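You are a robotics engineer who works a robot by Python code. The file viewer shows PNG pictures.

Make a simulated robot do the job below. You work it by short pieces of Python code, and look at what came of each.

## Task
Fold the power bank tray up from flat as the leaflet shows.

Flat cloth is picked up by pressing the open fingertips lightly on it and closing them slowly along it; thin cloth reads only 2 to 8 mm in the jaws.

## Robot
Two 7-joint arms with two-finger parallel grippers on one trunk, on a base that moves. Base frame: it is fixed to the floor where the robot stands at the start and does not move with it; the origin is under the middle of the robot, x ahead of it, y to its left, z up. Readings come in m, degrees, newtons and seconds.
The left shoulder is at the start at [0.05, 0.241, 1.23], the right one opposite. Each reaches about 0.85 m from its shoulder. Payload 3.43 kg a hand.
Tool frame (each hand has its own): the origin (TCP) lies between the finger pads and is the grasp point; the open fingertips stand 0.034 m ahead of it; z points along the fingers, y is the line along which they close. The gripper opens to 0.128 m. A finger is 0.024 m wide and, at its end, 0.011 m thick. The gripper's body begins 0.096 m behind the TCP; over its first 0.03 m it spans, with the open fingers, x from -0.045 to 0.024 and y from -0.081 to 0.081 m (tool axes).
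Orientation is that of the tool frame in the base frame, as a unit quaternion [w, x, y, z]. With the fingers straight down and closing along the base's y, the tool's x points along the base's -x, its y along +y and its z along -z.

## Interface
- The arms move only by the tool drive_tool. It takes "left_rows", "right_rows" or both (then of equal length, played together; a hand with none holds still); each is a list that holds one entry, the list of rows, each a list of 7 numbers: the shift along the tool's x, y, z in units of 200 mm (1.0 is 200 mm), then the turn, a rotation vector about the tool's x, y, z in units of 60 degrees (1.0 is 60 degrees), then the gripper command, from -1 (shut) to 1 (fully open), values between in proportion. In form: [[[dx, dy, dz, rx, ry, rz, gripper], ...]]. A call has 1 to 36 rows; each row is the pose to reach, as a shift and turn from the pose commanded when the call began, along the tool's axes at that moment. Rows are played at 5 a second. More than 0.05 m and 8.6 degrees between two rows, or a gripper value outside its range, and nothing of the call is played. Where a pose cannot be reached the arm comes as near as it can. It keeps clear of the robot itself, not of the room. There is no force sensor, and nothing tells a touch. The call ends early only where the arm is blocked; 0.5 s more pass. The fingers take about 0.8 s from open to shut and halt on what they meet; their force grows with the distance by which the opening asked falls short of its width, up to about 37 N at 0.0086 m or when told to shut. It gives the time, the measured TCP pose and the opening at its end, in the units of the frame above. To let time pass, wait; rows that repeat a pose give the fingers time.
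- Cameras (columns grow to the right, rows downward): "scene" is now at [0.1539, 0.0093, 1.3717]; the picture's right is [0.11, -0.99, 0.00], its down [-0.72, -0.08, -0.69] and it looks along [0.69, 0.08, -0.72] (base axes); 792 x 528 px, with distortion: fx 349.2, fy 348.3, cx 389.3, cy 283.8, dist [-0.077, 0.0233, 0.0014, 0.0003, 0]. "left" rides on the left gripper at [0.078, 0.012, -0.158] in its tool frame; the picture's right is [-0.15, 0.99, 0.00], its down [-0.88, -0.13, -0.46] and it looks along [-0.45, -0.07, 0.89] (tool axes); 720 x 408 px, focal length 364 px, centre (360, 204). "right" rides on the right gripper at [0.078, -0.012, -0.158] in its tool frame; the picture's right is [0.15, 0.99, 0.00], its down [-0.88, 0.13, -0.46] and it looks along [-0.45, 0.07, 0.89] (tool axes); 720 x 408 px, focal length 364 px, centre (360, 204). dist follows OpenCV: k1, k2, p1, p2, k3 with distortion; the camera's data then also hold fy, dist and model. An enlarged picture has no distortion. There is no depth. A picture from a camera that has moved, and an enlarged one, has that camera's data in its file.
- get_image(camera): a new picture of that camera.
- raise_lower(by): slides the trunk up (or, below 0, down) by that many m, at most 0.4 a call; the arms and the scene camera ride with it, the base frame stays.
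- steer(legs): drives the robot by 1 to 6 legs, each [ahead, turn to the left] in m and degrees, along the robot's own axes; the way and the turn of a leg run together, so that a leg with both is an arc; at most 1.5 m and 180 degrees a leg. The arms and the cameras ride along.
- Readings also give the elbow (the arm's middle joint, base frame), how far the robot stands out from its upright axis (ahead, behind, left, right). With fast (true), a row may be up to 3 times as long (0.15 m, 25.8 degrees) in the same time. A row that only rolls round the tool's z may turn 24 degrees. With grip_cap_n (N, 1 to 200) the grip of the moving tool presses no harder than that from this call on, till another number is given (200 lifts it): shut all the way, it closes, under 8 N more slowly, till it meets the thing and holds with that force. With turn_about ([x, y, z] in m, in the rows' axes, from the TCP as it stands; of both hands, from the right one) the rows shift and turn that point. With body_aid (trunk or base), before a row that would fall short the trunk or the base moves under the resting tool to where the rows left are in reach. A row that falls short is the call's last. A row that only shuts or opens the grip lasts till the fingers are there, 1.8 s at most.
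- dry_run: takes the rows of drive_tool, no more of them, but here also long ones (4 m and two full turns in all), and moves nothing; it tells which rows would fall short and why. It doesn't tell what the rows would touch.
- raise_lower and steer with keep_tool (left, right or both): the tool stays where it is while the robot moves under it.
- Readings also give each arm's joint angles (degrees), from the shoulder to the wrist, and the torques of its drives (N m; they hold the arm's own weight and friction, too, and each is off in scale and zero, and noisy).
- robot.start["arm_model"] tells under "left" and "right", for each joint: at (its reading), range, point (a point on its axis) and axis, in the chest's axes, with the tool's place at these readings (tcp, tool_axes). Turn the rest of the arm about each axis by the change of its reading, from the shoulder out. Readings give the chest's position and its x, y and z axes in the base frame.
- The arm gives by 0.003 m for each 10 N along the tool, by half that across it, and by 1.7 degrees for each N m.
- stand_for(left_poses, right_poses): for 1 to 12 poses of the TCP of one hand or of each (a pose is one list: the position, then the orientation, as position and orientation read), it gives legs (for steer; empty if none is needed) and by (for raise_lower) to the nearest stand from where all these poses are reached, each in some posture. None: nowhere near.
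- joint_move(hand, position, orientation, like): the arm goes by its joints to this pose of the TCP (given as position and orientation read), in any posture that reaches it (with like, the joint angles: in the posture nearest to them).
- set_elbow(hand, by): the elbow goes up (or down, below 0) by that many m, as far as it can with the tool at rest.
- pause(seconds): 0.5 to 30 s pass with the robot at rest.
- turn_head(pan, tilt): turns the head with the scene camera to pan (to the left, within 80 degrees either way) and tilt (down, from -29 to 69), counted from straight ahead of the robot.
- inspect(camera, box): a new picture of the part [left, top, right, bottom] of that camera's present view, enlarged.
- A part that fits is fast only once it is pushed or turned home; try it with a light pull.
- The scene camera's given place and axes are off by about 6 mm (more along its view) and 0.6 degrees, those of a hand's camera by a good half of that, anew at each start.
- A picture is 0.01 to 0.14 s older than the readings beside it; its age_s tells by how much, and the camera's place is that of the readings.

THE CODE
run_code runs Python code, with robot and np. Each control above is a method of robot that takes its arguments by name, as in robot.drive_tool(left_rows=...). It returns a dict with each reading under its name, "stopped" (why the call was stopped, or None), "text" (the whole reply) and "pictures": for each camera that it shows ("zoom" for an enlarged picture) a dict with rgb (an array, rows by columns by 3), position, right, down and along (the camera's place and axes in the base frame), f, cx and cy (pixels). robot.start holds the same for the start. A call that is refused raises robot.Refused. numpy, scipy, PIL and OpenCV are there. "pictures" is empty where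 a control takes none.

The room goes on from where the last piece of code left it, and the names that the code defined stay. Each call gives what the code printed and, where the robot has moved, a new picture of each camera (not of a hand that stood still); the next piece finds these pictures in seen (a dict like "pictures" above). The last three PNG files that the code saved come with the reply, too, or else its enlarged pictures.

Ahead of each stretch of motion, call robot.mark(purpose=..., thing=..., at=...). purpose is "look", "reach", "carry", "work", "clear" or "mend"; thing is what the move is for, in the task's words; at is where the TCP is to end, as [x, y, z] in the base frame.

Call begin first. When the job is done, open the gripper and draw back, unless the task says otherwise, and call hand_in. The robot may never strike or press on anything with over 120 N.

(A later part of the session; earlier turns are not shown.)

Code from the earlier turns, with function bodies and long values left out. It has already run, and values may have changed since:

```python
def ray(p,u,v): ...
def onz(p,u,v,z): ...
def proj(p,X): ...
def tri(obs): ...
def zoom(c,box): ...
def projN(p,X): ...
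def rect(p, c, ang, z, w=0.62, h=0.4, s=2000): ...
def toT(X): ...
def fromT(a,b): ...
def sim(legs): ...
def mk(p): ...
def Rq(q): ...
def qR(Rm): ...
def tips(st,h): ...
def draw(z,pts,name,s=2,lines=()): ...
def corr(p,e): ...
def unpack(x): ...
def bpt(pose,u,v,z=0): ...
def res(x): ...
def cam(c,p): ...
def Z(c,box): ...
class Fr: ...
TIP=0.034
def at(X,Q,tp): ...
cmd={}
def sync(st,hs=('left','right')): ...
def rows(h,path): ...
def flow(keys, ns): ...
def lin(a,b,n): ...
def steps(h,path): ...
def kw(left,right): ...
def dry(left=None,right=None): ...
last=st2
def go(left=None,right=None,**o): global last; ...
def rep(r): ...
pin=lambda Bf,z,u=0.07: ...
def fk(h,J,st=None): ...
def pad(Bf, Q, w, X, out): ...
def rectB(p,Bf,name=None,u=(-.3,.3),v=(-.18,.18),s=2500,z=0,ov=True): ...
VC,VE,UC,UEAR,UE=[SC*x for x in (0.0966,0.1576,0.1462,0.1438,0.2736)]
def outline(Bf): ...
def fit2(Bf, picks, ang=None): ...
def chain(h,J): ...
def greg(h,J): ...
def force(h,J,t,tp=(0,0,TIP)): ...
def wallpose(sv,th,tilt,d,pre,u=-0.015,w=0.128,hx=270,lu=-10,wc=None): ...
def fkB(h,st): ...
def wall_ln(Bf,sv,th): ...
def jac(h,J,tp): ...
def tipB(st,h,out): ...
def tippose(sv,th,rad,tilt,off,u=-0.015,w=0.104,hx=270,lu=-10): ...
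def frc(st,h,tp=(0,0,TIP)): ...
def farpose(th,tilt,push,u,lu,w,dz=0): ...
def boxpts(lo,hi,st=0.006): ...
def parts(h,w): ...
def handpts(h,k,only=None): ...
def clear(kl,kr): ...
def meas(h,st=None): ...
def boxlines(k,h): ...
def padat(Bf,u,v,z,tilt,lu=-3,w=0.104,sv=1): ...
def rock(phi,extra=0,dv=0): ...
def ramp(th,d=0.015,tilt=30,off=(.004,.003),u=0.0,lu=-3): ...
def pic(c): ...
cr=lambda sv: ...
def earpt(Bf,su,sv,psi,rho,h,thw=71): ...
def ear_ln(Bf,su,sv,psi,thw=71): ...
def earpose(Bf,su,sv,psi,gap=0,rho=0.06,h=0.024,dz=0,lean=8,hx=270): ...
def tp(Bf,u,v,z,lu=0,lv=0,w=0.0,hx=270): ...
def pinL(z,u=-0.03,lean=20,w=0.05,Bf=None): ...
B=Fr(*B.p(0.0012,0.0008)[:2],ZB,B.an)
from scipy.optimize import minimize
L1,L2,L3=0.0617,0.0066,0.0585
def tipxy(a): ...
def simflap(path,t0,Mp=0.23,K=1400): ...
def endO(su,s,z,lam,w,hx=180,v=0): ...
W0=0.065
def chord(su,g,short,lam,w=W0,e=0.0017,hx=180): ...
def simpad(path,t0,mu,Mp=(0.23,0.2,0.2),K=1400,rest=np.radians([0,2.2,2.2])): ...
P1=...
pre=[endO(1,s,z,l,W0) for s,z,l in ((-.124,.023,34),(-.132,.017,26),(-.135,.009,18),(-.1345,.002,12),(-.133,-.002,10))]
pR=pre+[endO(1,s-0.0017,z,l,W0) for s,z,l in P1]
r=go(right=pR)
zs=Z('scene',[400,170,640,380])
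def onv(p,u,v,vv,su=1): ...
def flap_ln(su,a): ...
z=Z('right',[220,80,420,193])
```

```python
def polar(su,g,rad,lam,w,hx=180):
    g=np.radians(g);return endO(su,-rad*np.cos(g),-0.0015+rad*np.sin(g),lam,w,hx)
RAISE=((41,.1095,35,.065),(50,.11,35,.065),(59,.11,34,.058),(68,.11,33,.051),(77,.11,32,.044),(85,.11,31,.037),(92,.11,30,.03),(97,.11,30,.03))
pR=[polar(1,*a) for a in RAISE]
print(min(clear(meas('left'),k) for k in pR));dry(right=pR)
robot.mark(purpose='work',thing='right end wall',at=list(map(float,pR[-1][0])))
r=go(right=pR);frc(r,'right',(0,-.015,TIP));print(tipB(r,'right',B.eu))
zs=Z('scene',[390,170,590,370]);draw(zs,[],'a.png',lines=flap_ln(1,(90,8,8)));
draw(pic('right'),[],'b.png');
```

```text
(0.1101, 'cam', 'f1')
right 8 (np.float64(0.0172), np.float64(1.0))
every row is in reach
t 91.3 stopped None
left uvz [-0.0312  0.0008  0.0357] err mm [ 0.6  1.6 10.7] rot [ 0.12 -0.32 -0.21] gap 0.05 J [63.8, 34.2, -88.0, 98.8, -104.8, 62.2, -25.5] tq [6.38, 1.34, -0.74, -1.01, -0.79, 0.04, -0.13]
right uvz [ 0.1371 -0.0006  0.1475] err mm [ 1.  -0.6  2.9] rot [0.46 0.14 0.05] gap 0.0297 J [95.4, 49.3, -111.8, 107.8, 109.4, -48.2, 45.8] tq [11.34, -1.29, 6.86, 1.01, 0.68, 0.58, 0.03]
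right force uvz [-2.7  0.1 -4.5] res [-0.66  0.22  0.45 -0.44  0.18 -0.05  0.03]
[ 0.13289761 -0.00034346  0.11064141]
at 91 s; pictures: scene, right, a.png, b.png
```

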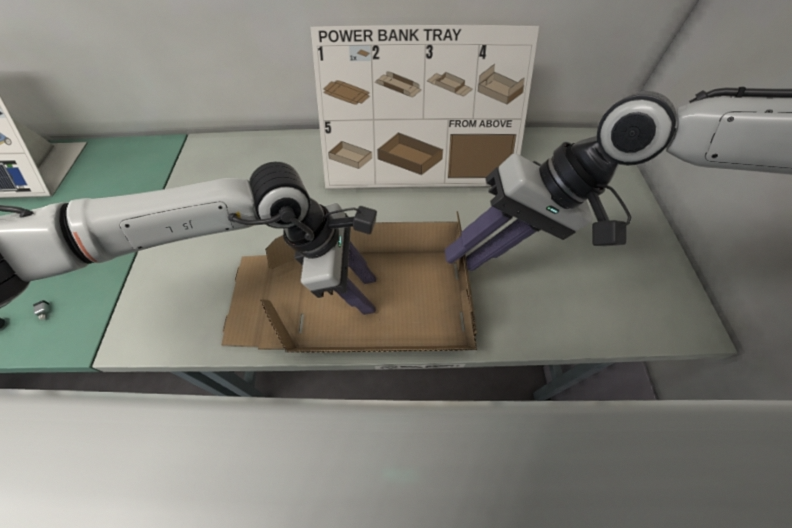

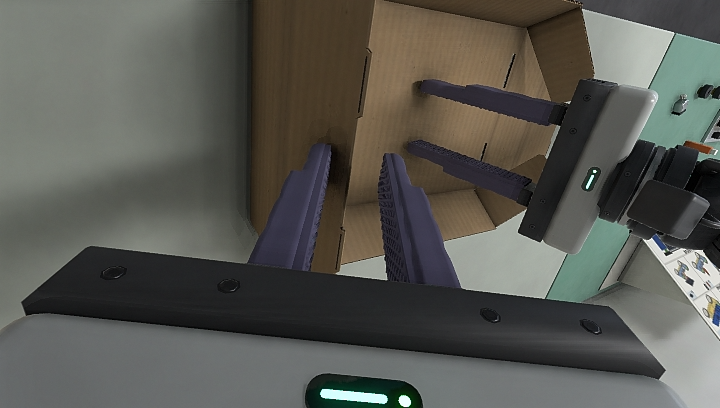

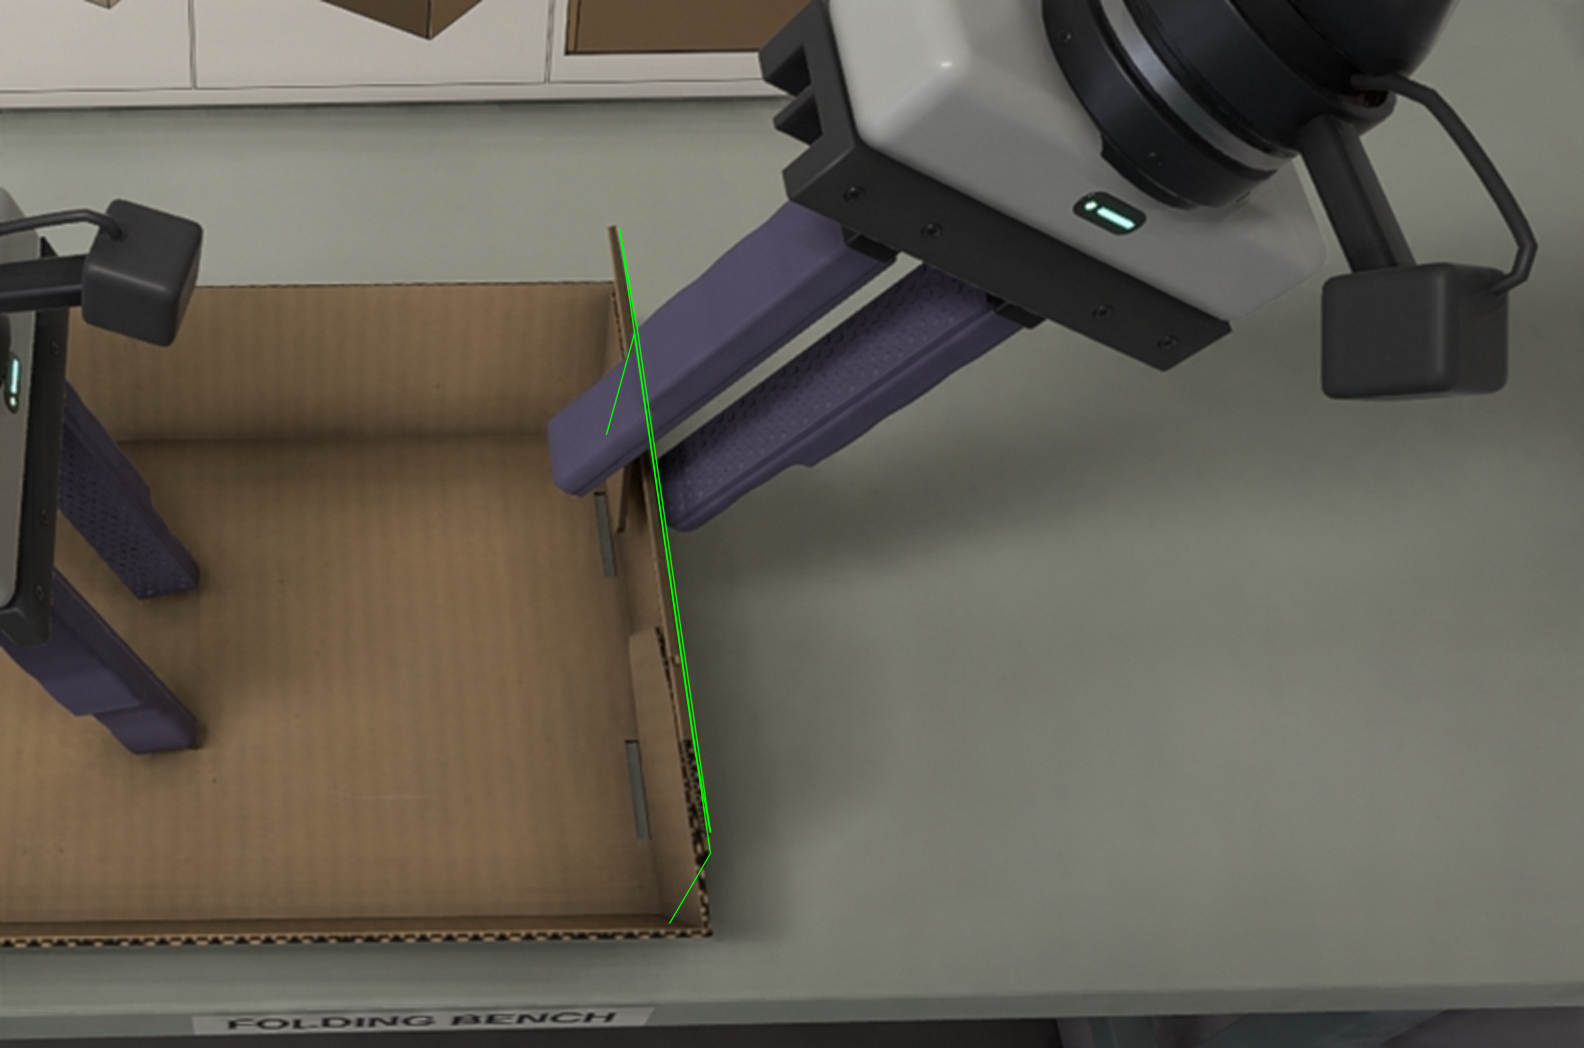

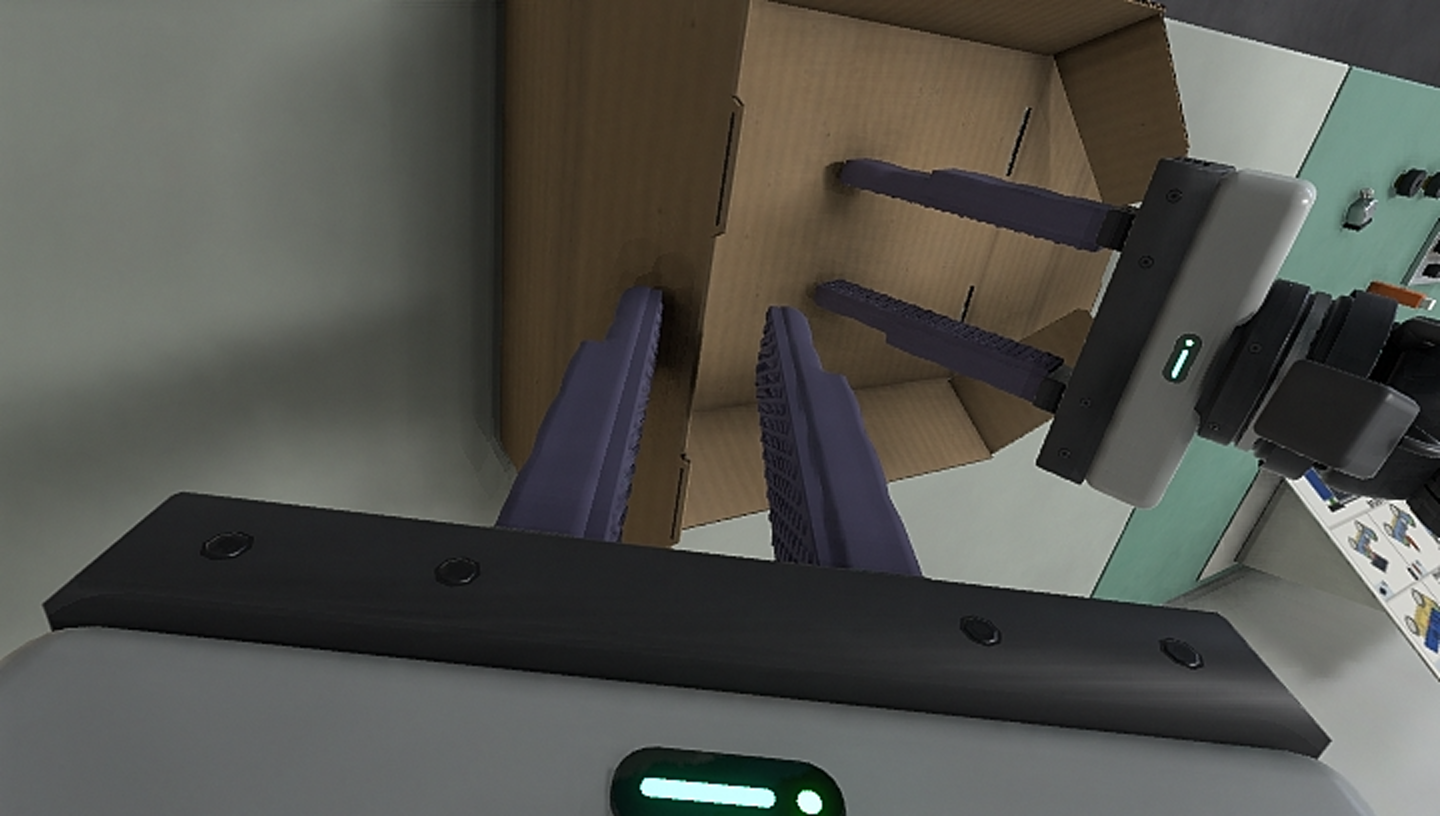

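```python
zs=Z('scene',[425,205,505,360]);print(zs['rgb'].shape)
draw(zs,[],'a.png',lines=[wall_ln(B,sv,t)[4:6] for sv in (1,-1) for t in (60,70,80)]+[cr(1),cr(-1)])
z1=Z('scene',[440,265,500,355]);draw(z1,[],'b.png',lines=[ear_ln(B,1,-1,90,67)]);
z1=Z('scene',[430,205,490,295]);draw(z1,[],'c.png',lines=[ear_ln(B,1,1,90,64)]);
```

```text
(524, 792, 3)
at 91 s; pictures: a.png, b.png, c.png
```

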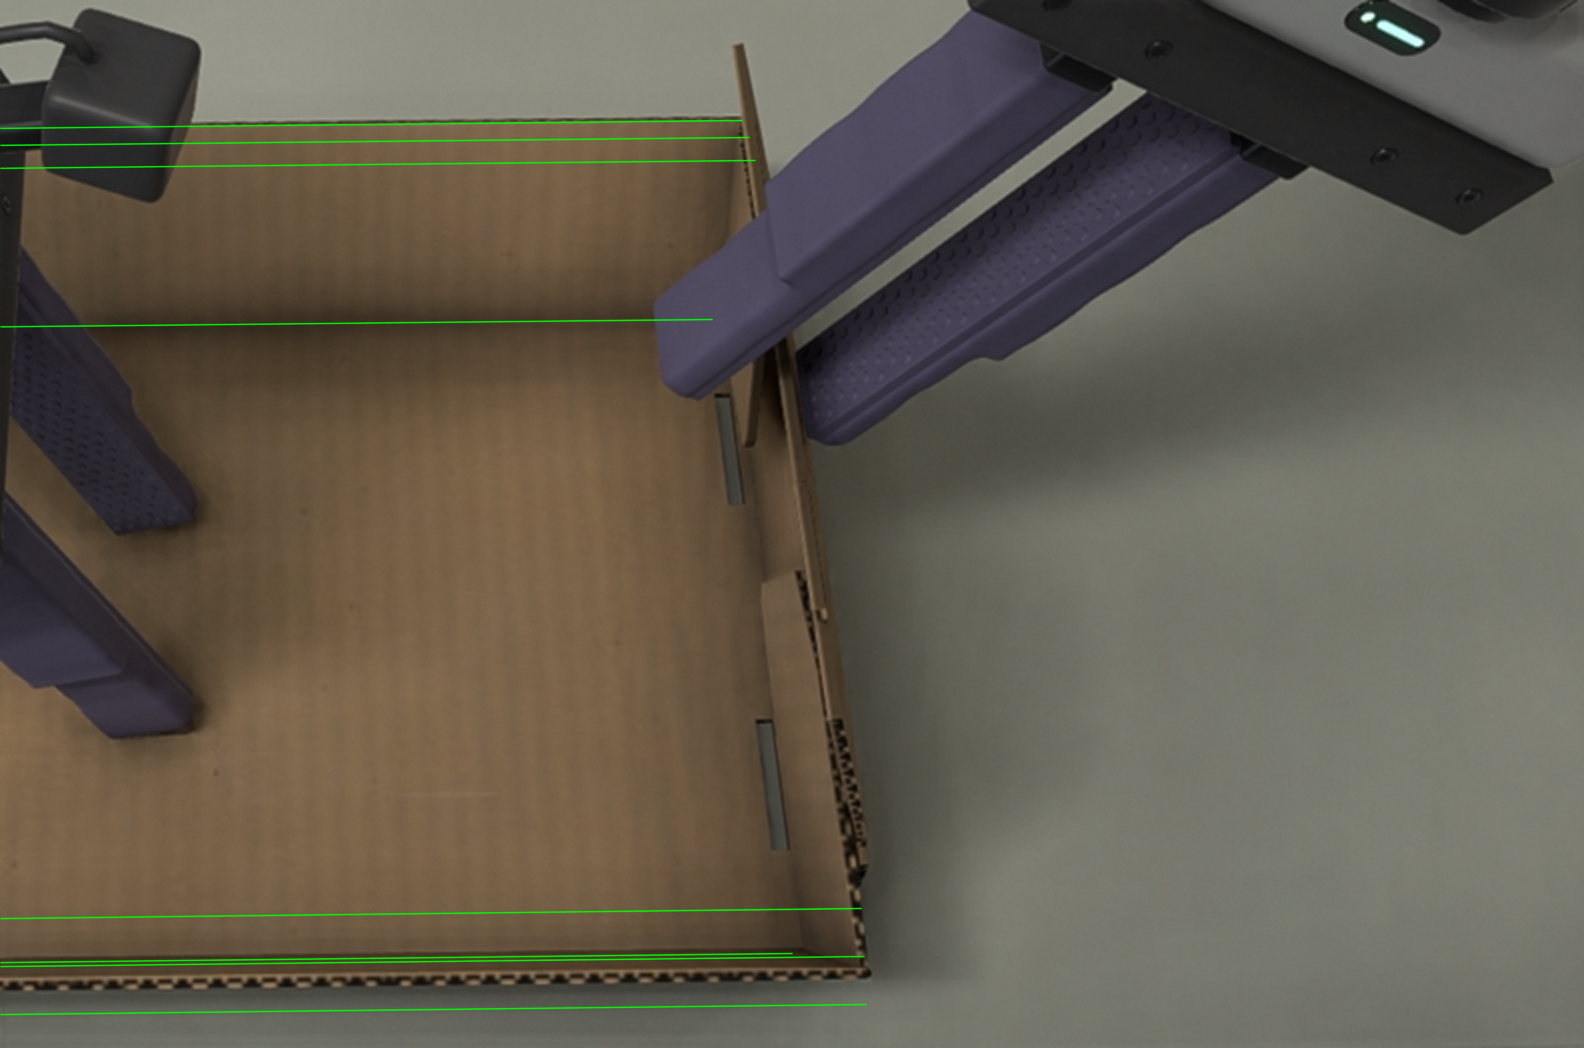

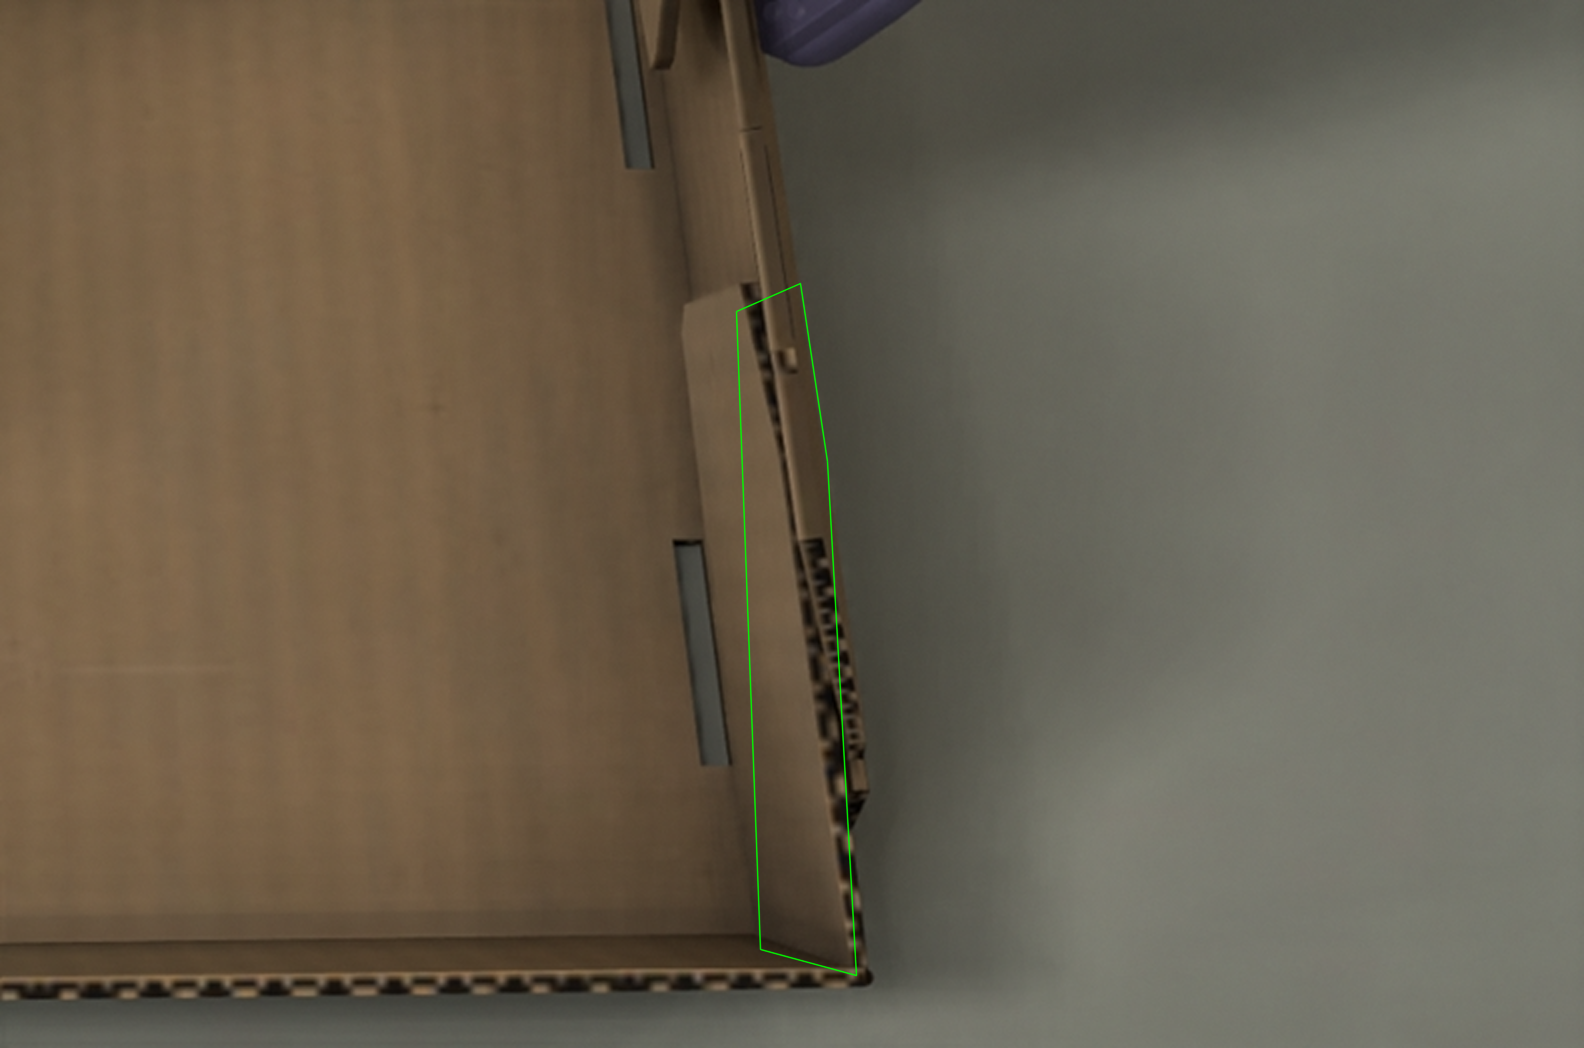

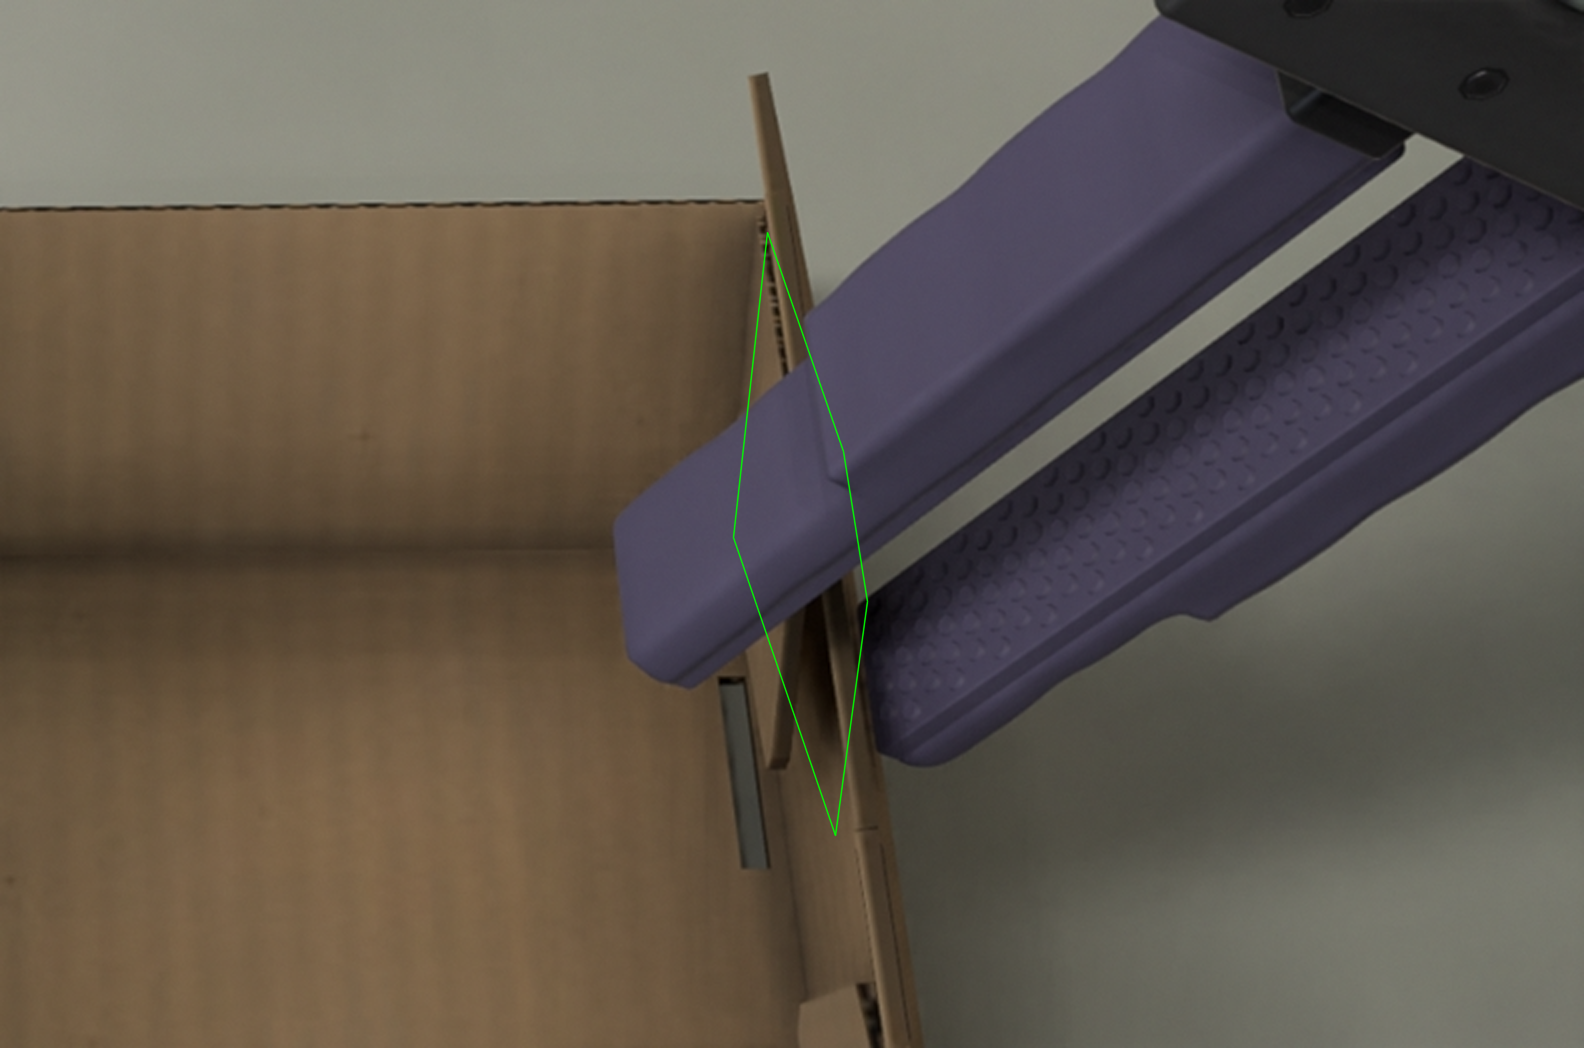

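```python
def inner_pt(al,rr,off=0.0005):
    a=np.radians(al);P2=np.array([L2*np.sin(a/2),0.0602+L2*np.cos(a/2)])
    return P2+rr*np.array([np.sin(a),np.cos(a)])+off*np.array([np.cos(a),-np.sin(a)])
def overO(su,al,rr,lam,w,hx=180): return endO(su,*inner_pt(al,rr),lam,w,hx)
pR=[overO(1,*a) for a in ((26,.0415,29,.03),(36,.040,28,.03),(45,.0385,27,.03),(52,.0375,26,.03))]
print(min(clear(meas('left'),k) for k in pR));dry(right=pR)
robot.mark(purpose='work',thing='right inner wall',at=list(map(float,pR[-1][0])))
r=go(right=pR);frc(r,'right',(0,-.015,TIP));print(tipB(r,'right',B.eu))
zs=Z('scene',[425,205,505,360]);draw(zs,[],'a.png',lines=[wall_ln(B,sv,t)[4:6] for sv in (1,-1) for t in (60,70,80)]+flap_ln(1,(90,26,26)))
draw(pic('right'),[],'b.png');draw(pic('left'),[],'c.png',lines=[wall_ln(B,sv,t)[4:6] for sv in (1,-1) for t in (60,70,80)]);
```

```text
(0.0758, 'cam', 'body')
right 4 (np.float64(0.0083), np.float64(1.0))
every row is in reach
t 92.5 stopped None
left uvz [-0.0312  0.0008  0.0357] err mm [ 0.6  1.6 10.7] rot [ 0.12 -0.32 -0.21] gap 0.05 J [63.8, 34.2, -88.0, 98.7, -104.8, 62.2, -25.6] tq [6.76, 0.54, -0.48, -0.46, -0.78, 0.09, -0.1]
right uvz [ 0.1162 -0.0017  0.1295] err mm [ 1.9 -1.7  3.5] rot [ 0.23  0.09 -0.06] gap 0.0297 J [95.3, 43.0, -113.6, 106.7, 104.2, -47.4, 53.2] tq [10.82, -2.24, 5.81, 0.53, 0.22, 0.59, 0.01]
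right force uvz [-4.4  1.4 -9.7] res [-0.4  -0.43  0.52 -0.5   0.06 -0.22  0.04]
[ 0.11453556 -0.00154058  0.09243398]
at 93 s; pictures: scene, right, a.png, b.png, c.png
```

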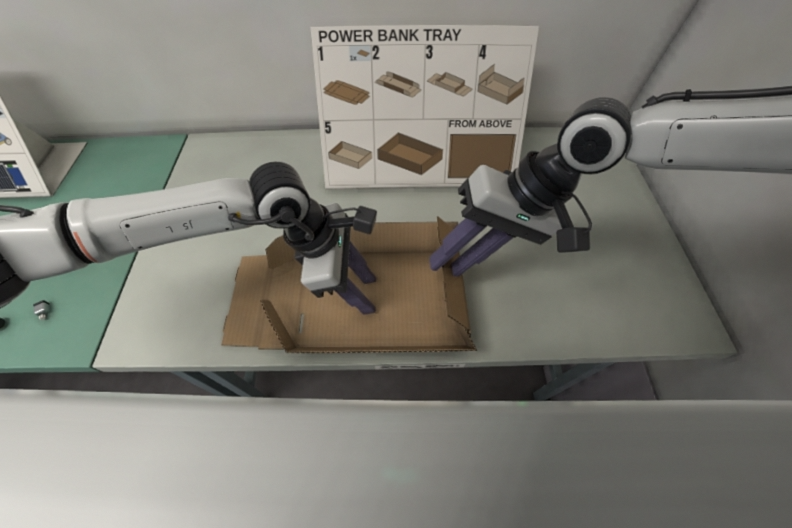

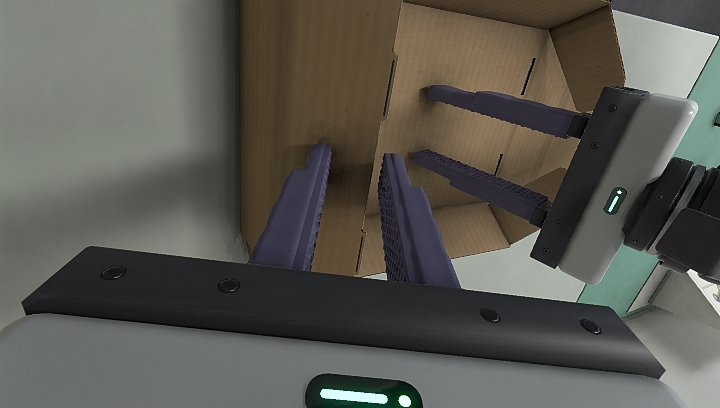

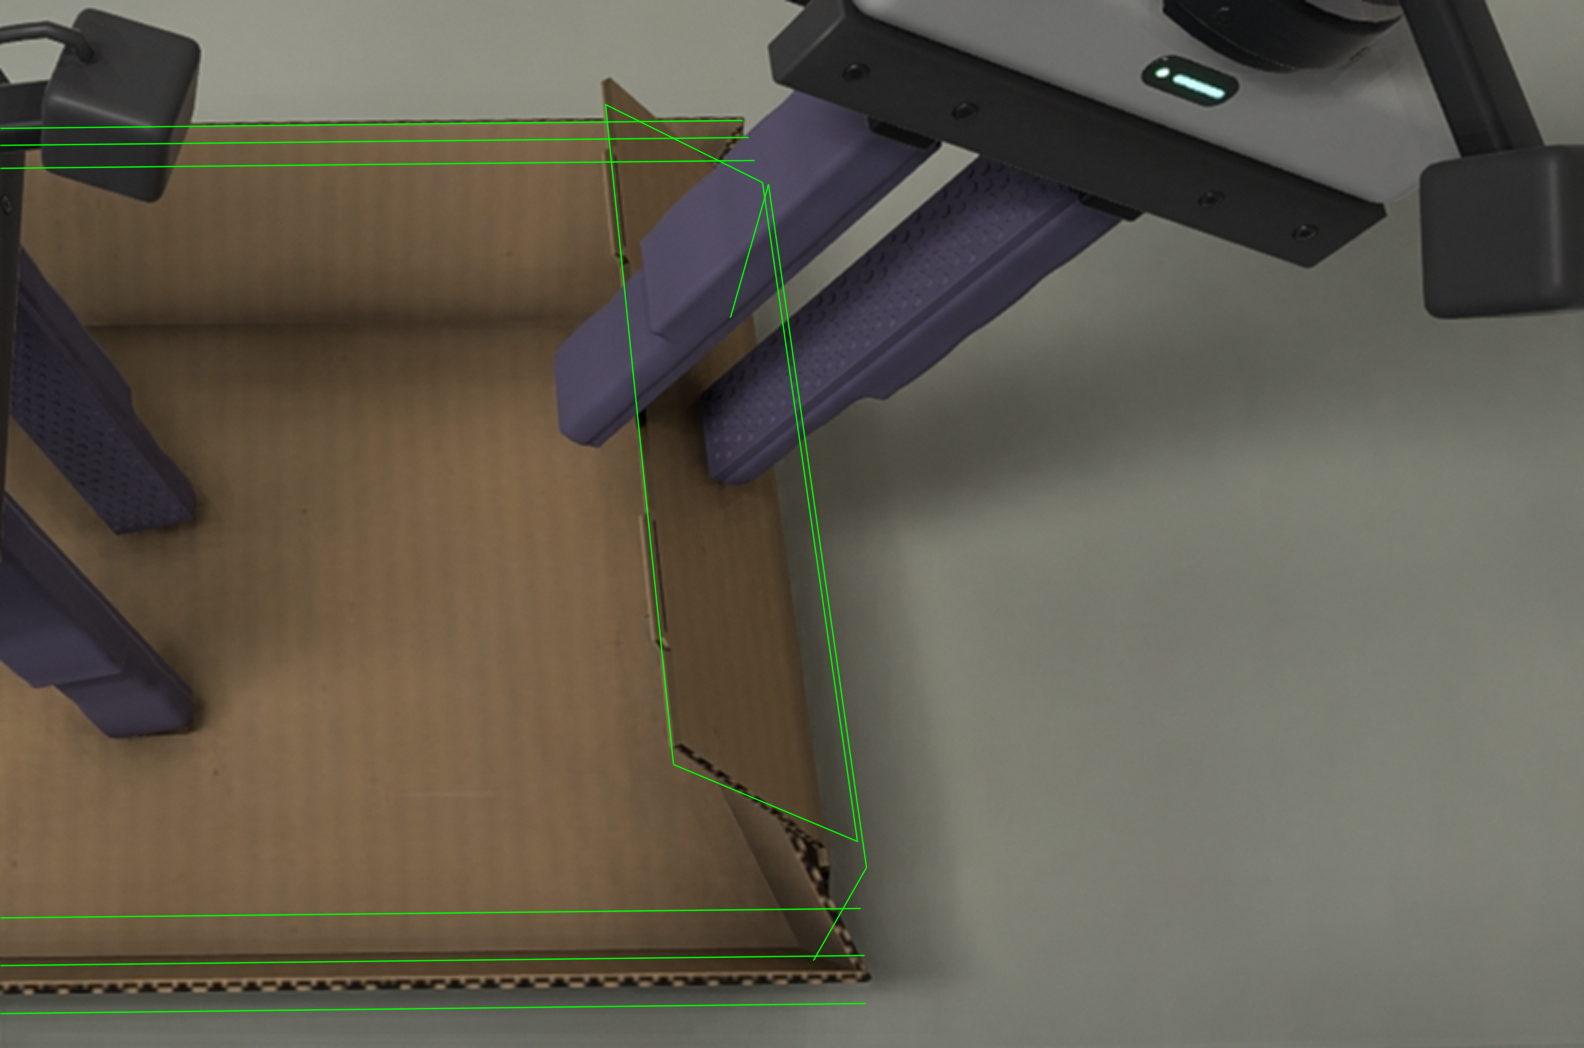

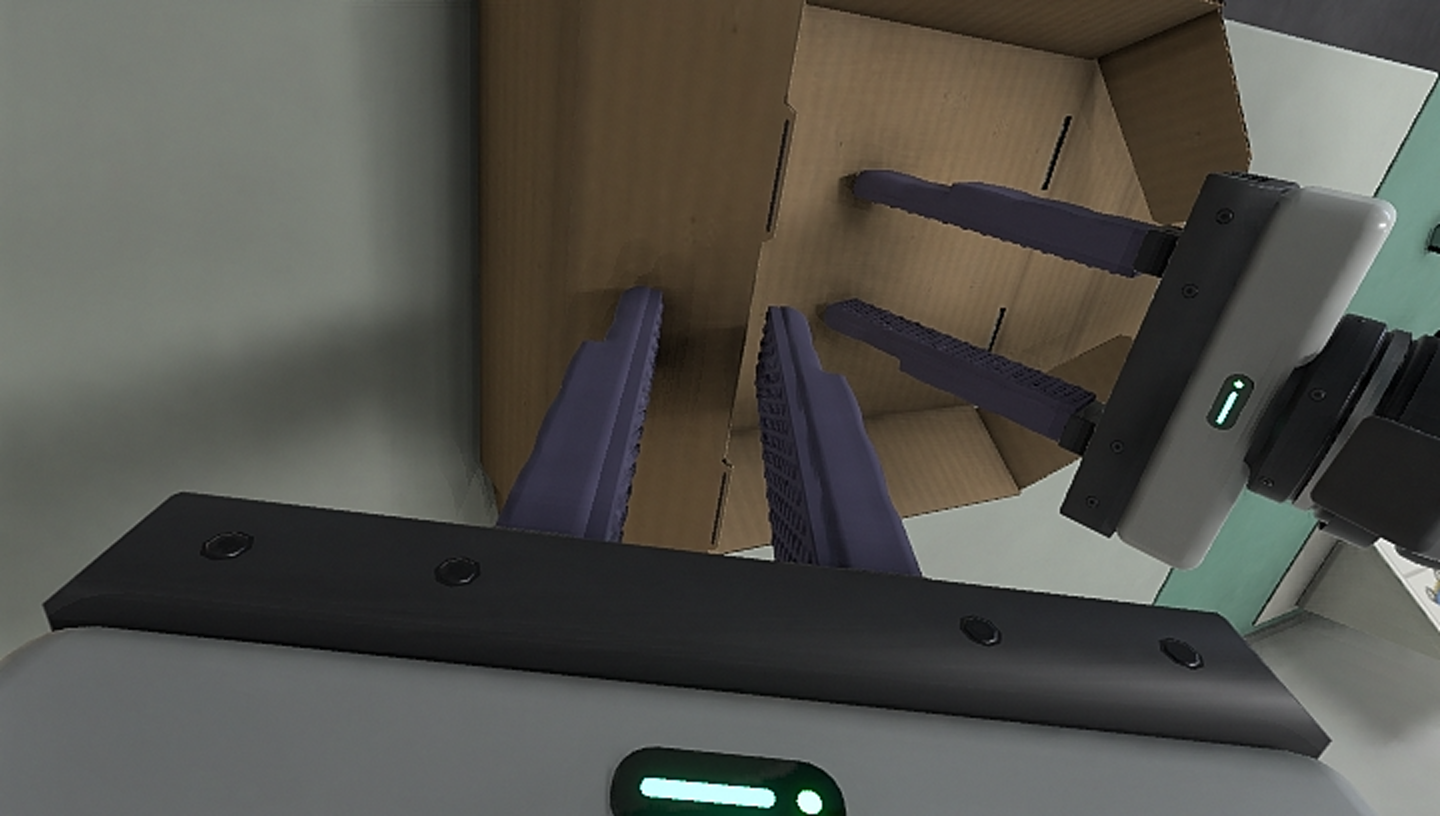

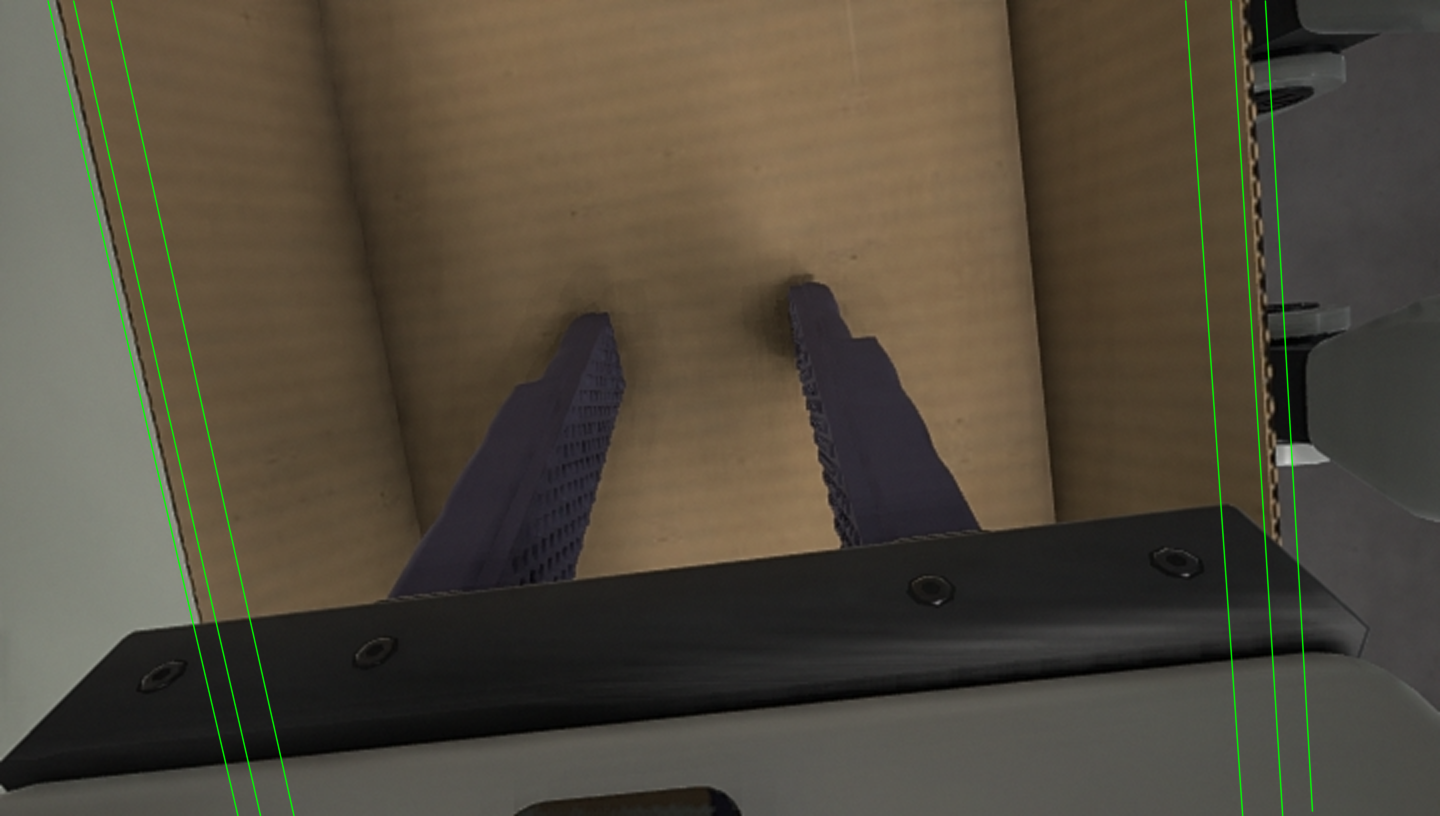

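```python
import inspect as _ins
from PIL import Image
ps=Z('scene',[330,190,560,380])
pl=pic('left'); pr=pic('right')
Image.fromarray(ps['rgb']).save('a.png'); Image.fromarray(pl['rgb']).resize((1440,816),Image.LANCZOS).save('b.png'); Image.fromarray(pr['rgb']).resize((1440,816),Image.LANCZOS).save('c.png')
```

```text
at 93 s; pictures: a.png, b.png, c.png
```

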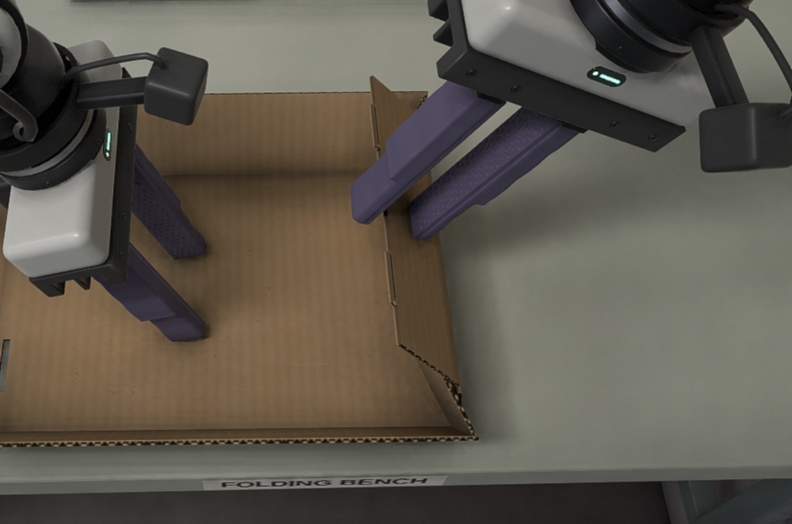

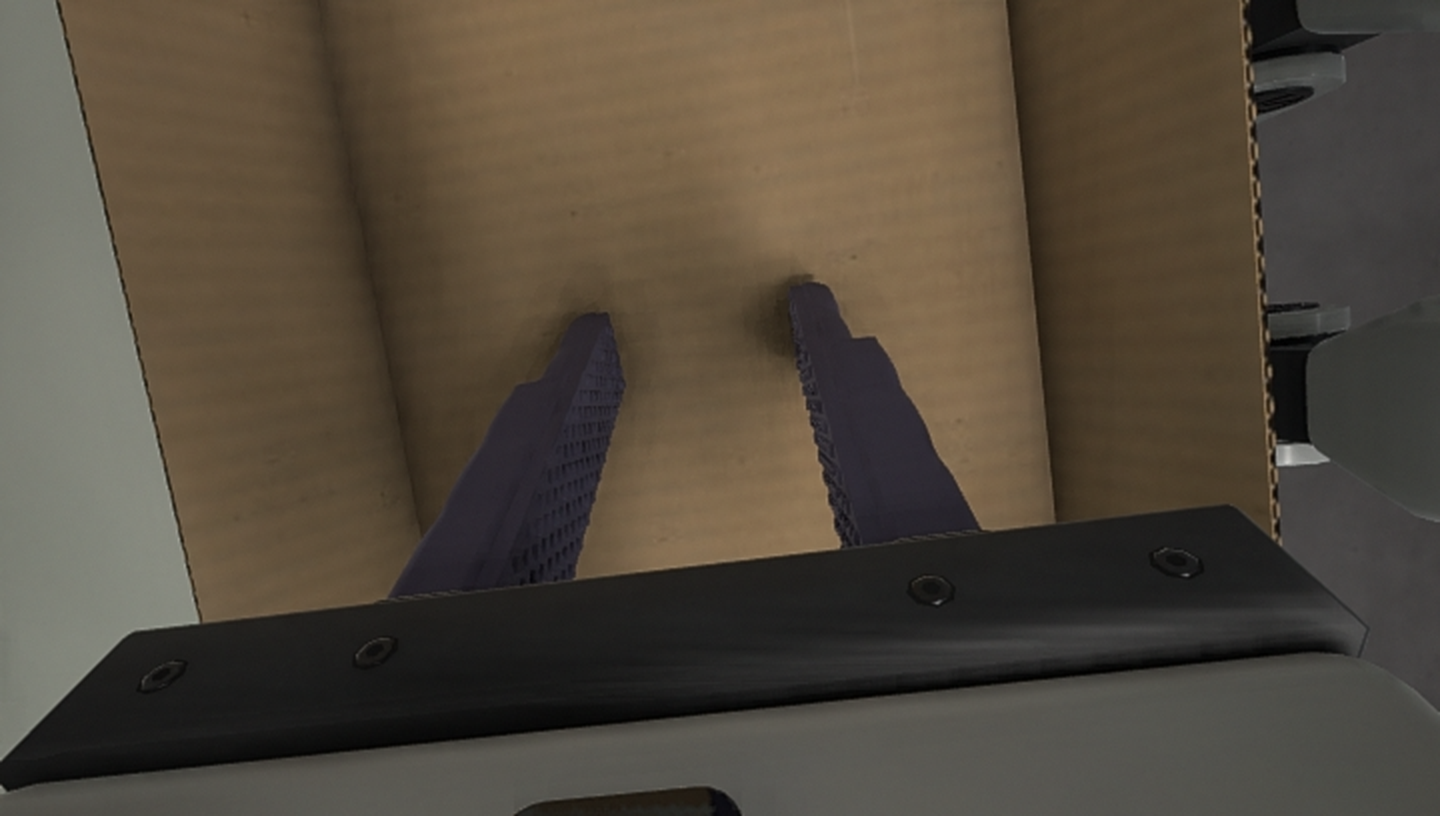

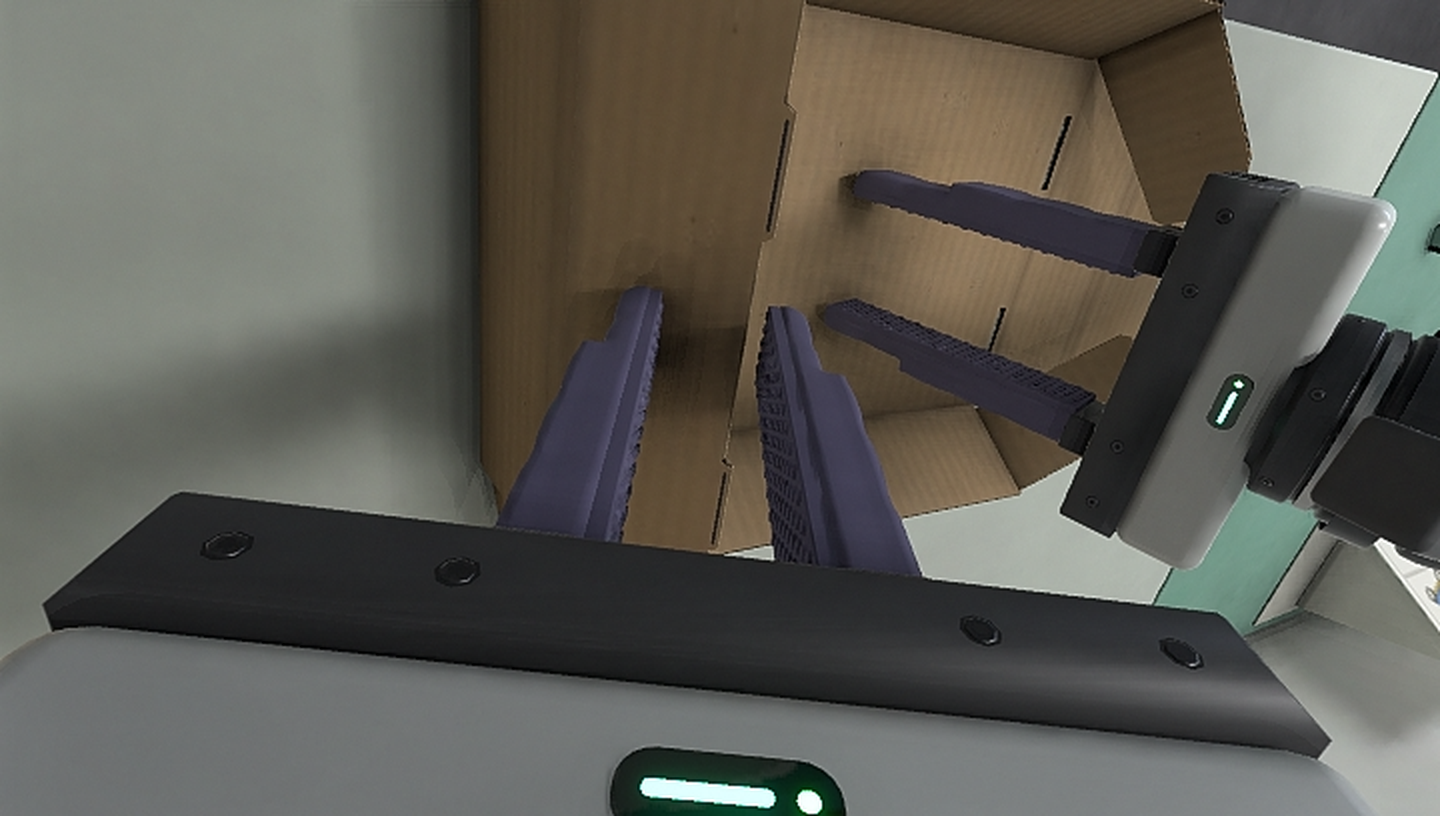

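```python
def endI(su,s,z,lam,w,hx=180,v=0):
    Q=B.q(hx,lu=su*lam);return pad(B,Q,w,B.p(su*(UC-s),v,z),-su*B.eu)
def tips(k,su):
    P,Q,w=k;o=[]
    for sg in (1,-1):
        s=np.sign(Q.apply([0,1,0])@(sg*su*B.eu));x=B.inv(P+Q.apply([0,s*w/2,TIP]));o+= [UC-su*x[0],x[2]]
    return np.round(o,4)
print('now O,I',tips(cmd['right'],1),'meas',tips(meas('right'),1))
pw=Z('scene',[200,200,570,410])
L_=[wall_ln(B,-1,65)[3:7],wall_ln(B,1,60)[3:7],ear_ln(B,-1,-1,55,65),ear_ln(B,-1,1,60,60),ear_ln(B,1,-1,112,65)]+flap_ln(1,(97,19,19))
draw(pw,[],'a.png',2,lines=L_)
pr=pic('right');draw(pr,[],'b.png',2,lines=L_)
pc=Z('scene',[425,290,485,360]);draw(pc,[],'c.png',1,lines=L_)
```

```text
now O,I [0.0328 0.0888 0.0597 0.102 ] meas [0.031  0.0924 0.0577 0.1055]
at 93 s; pictures: a.png, b.png, c.png
```

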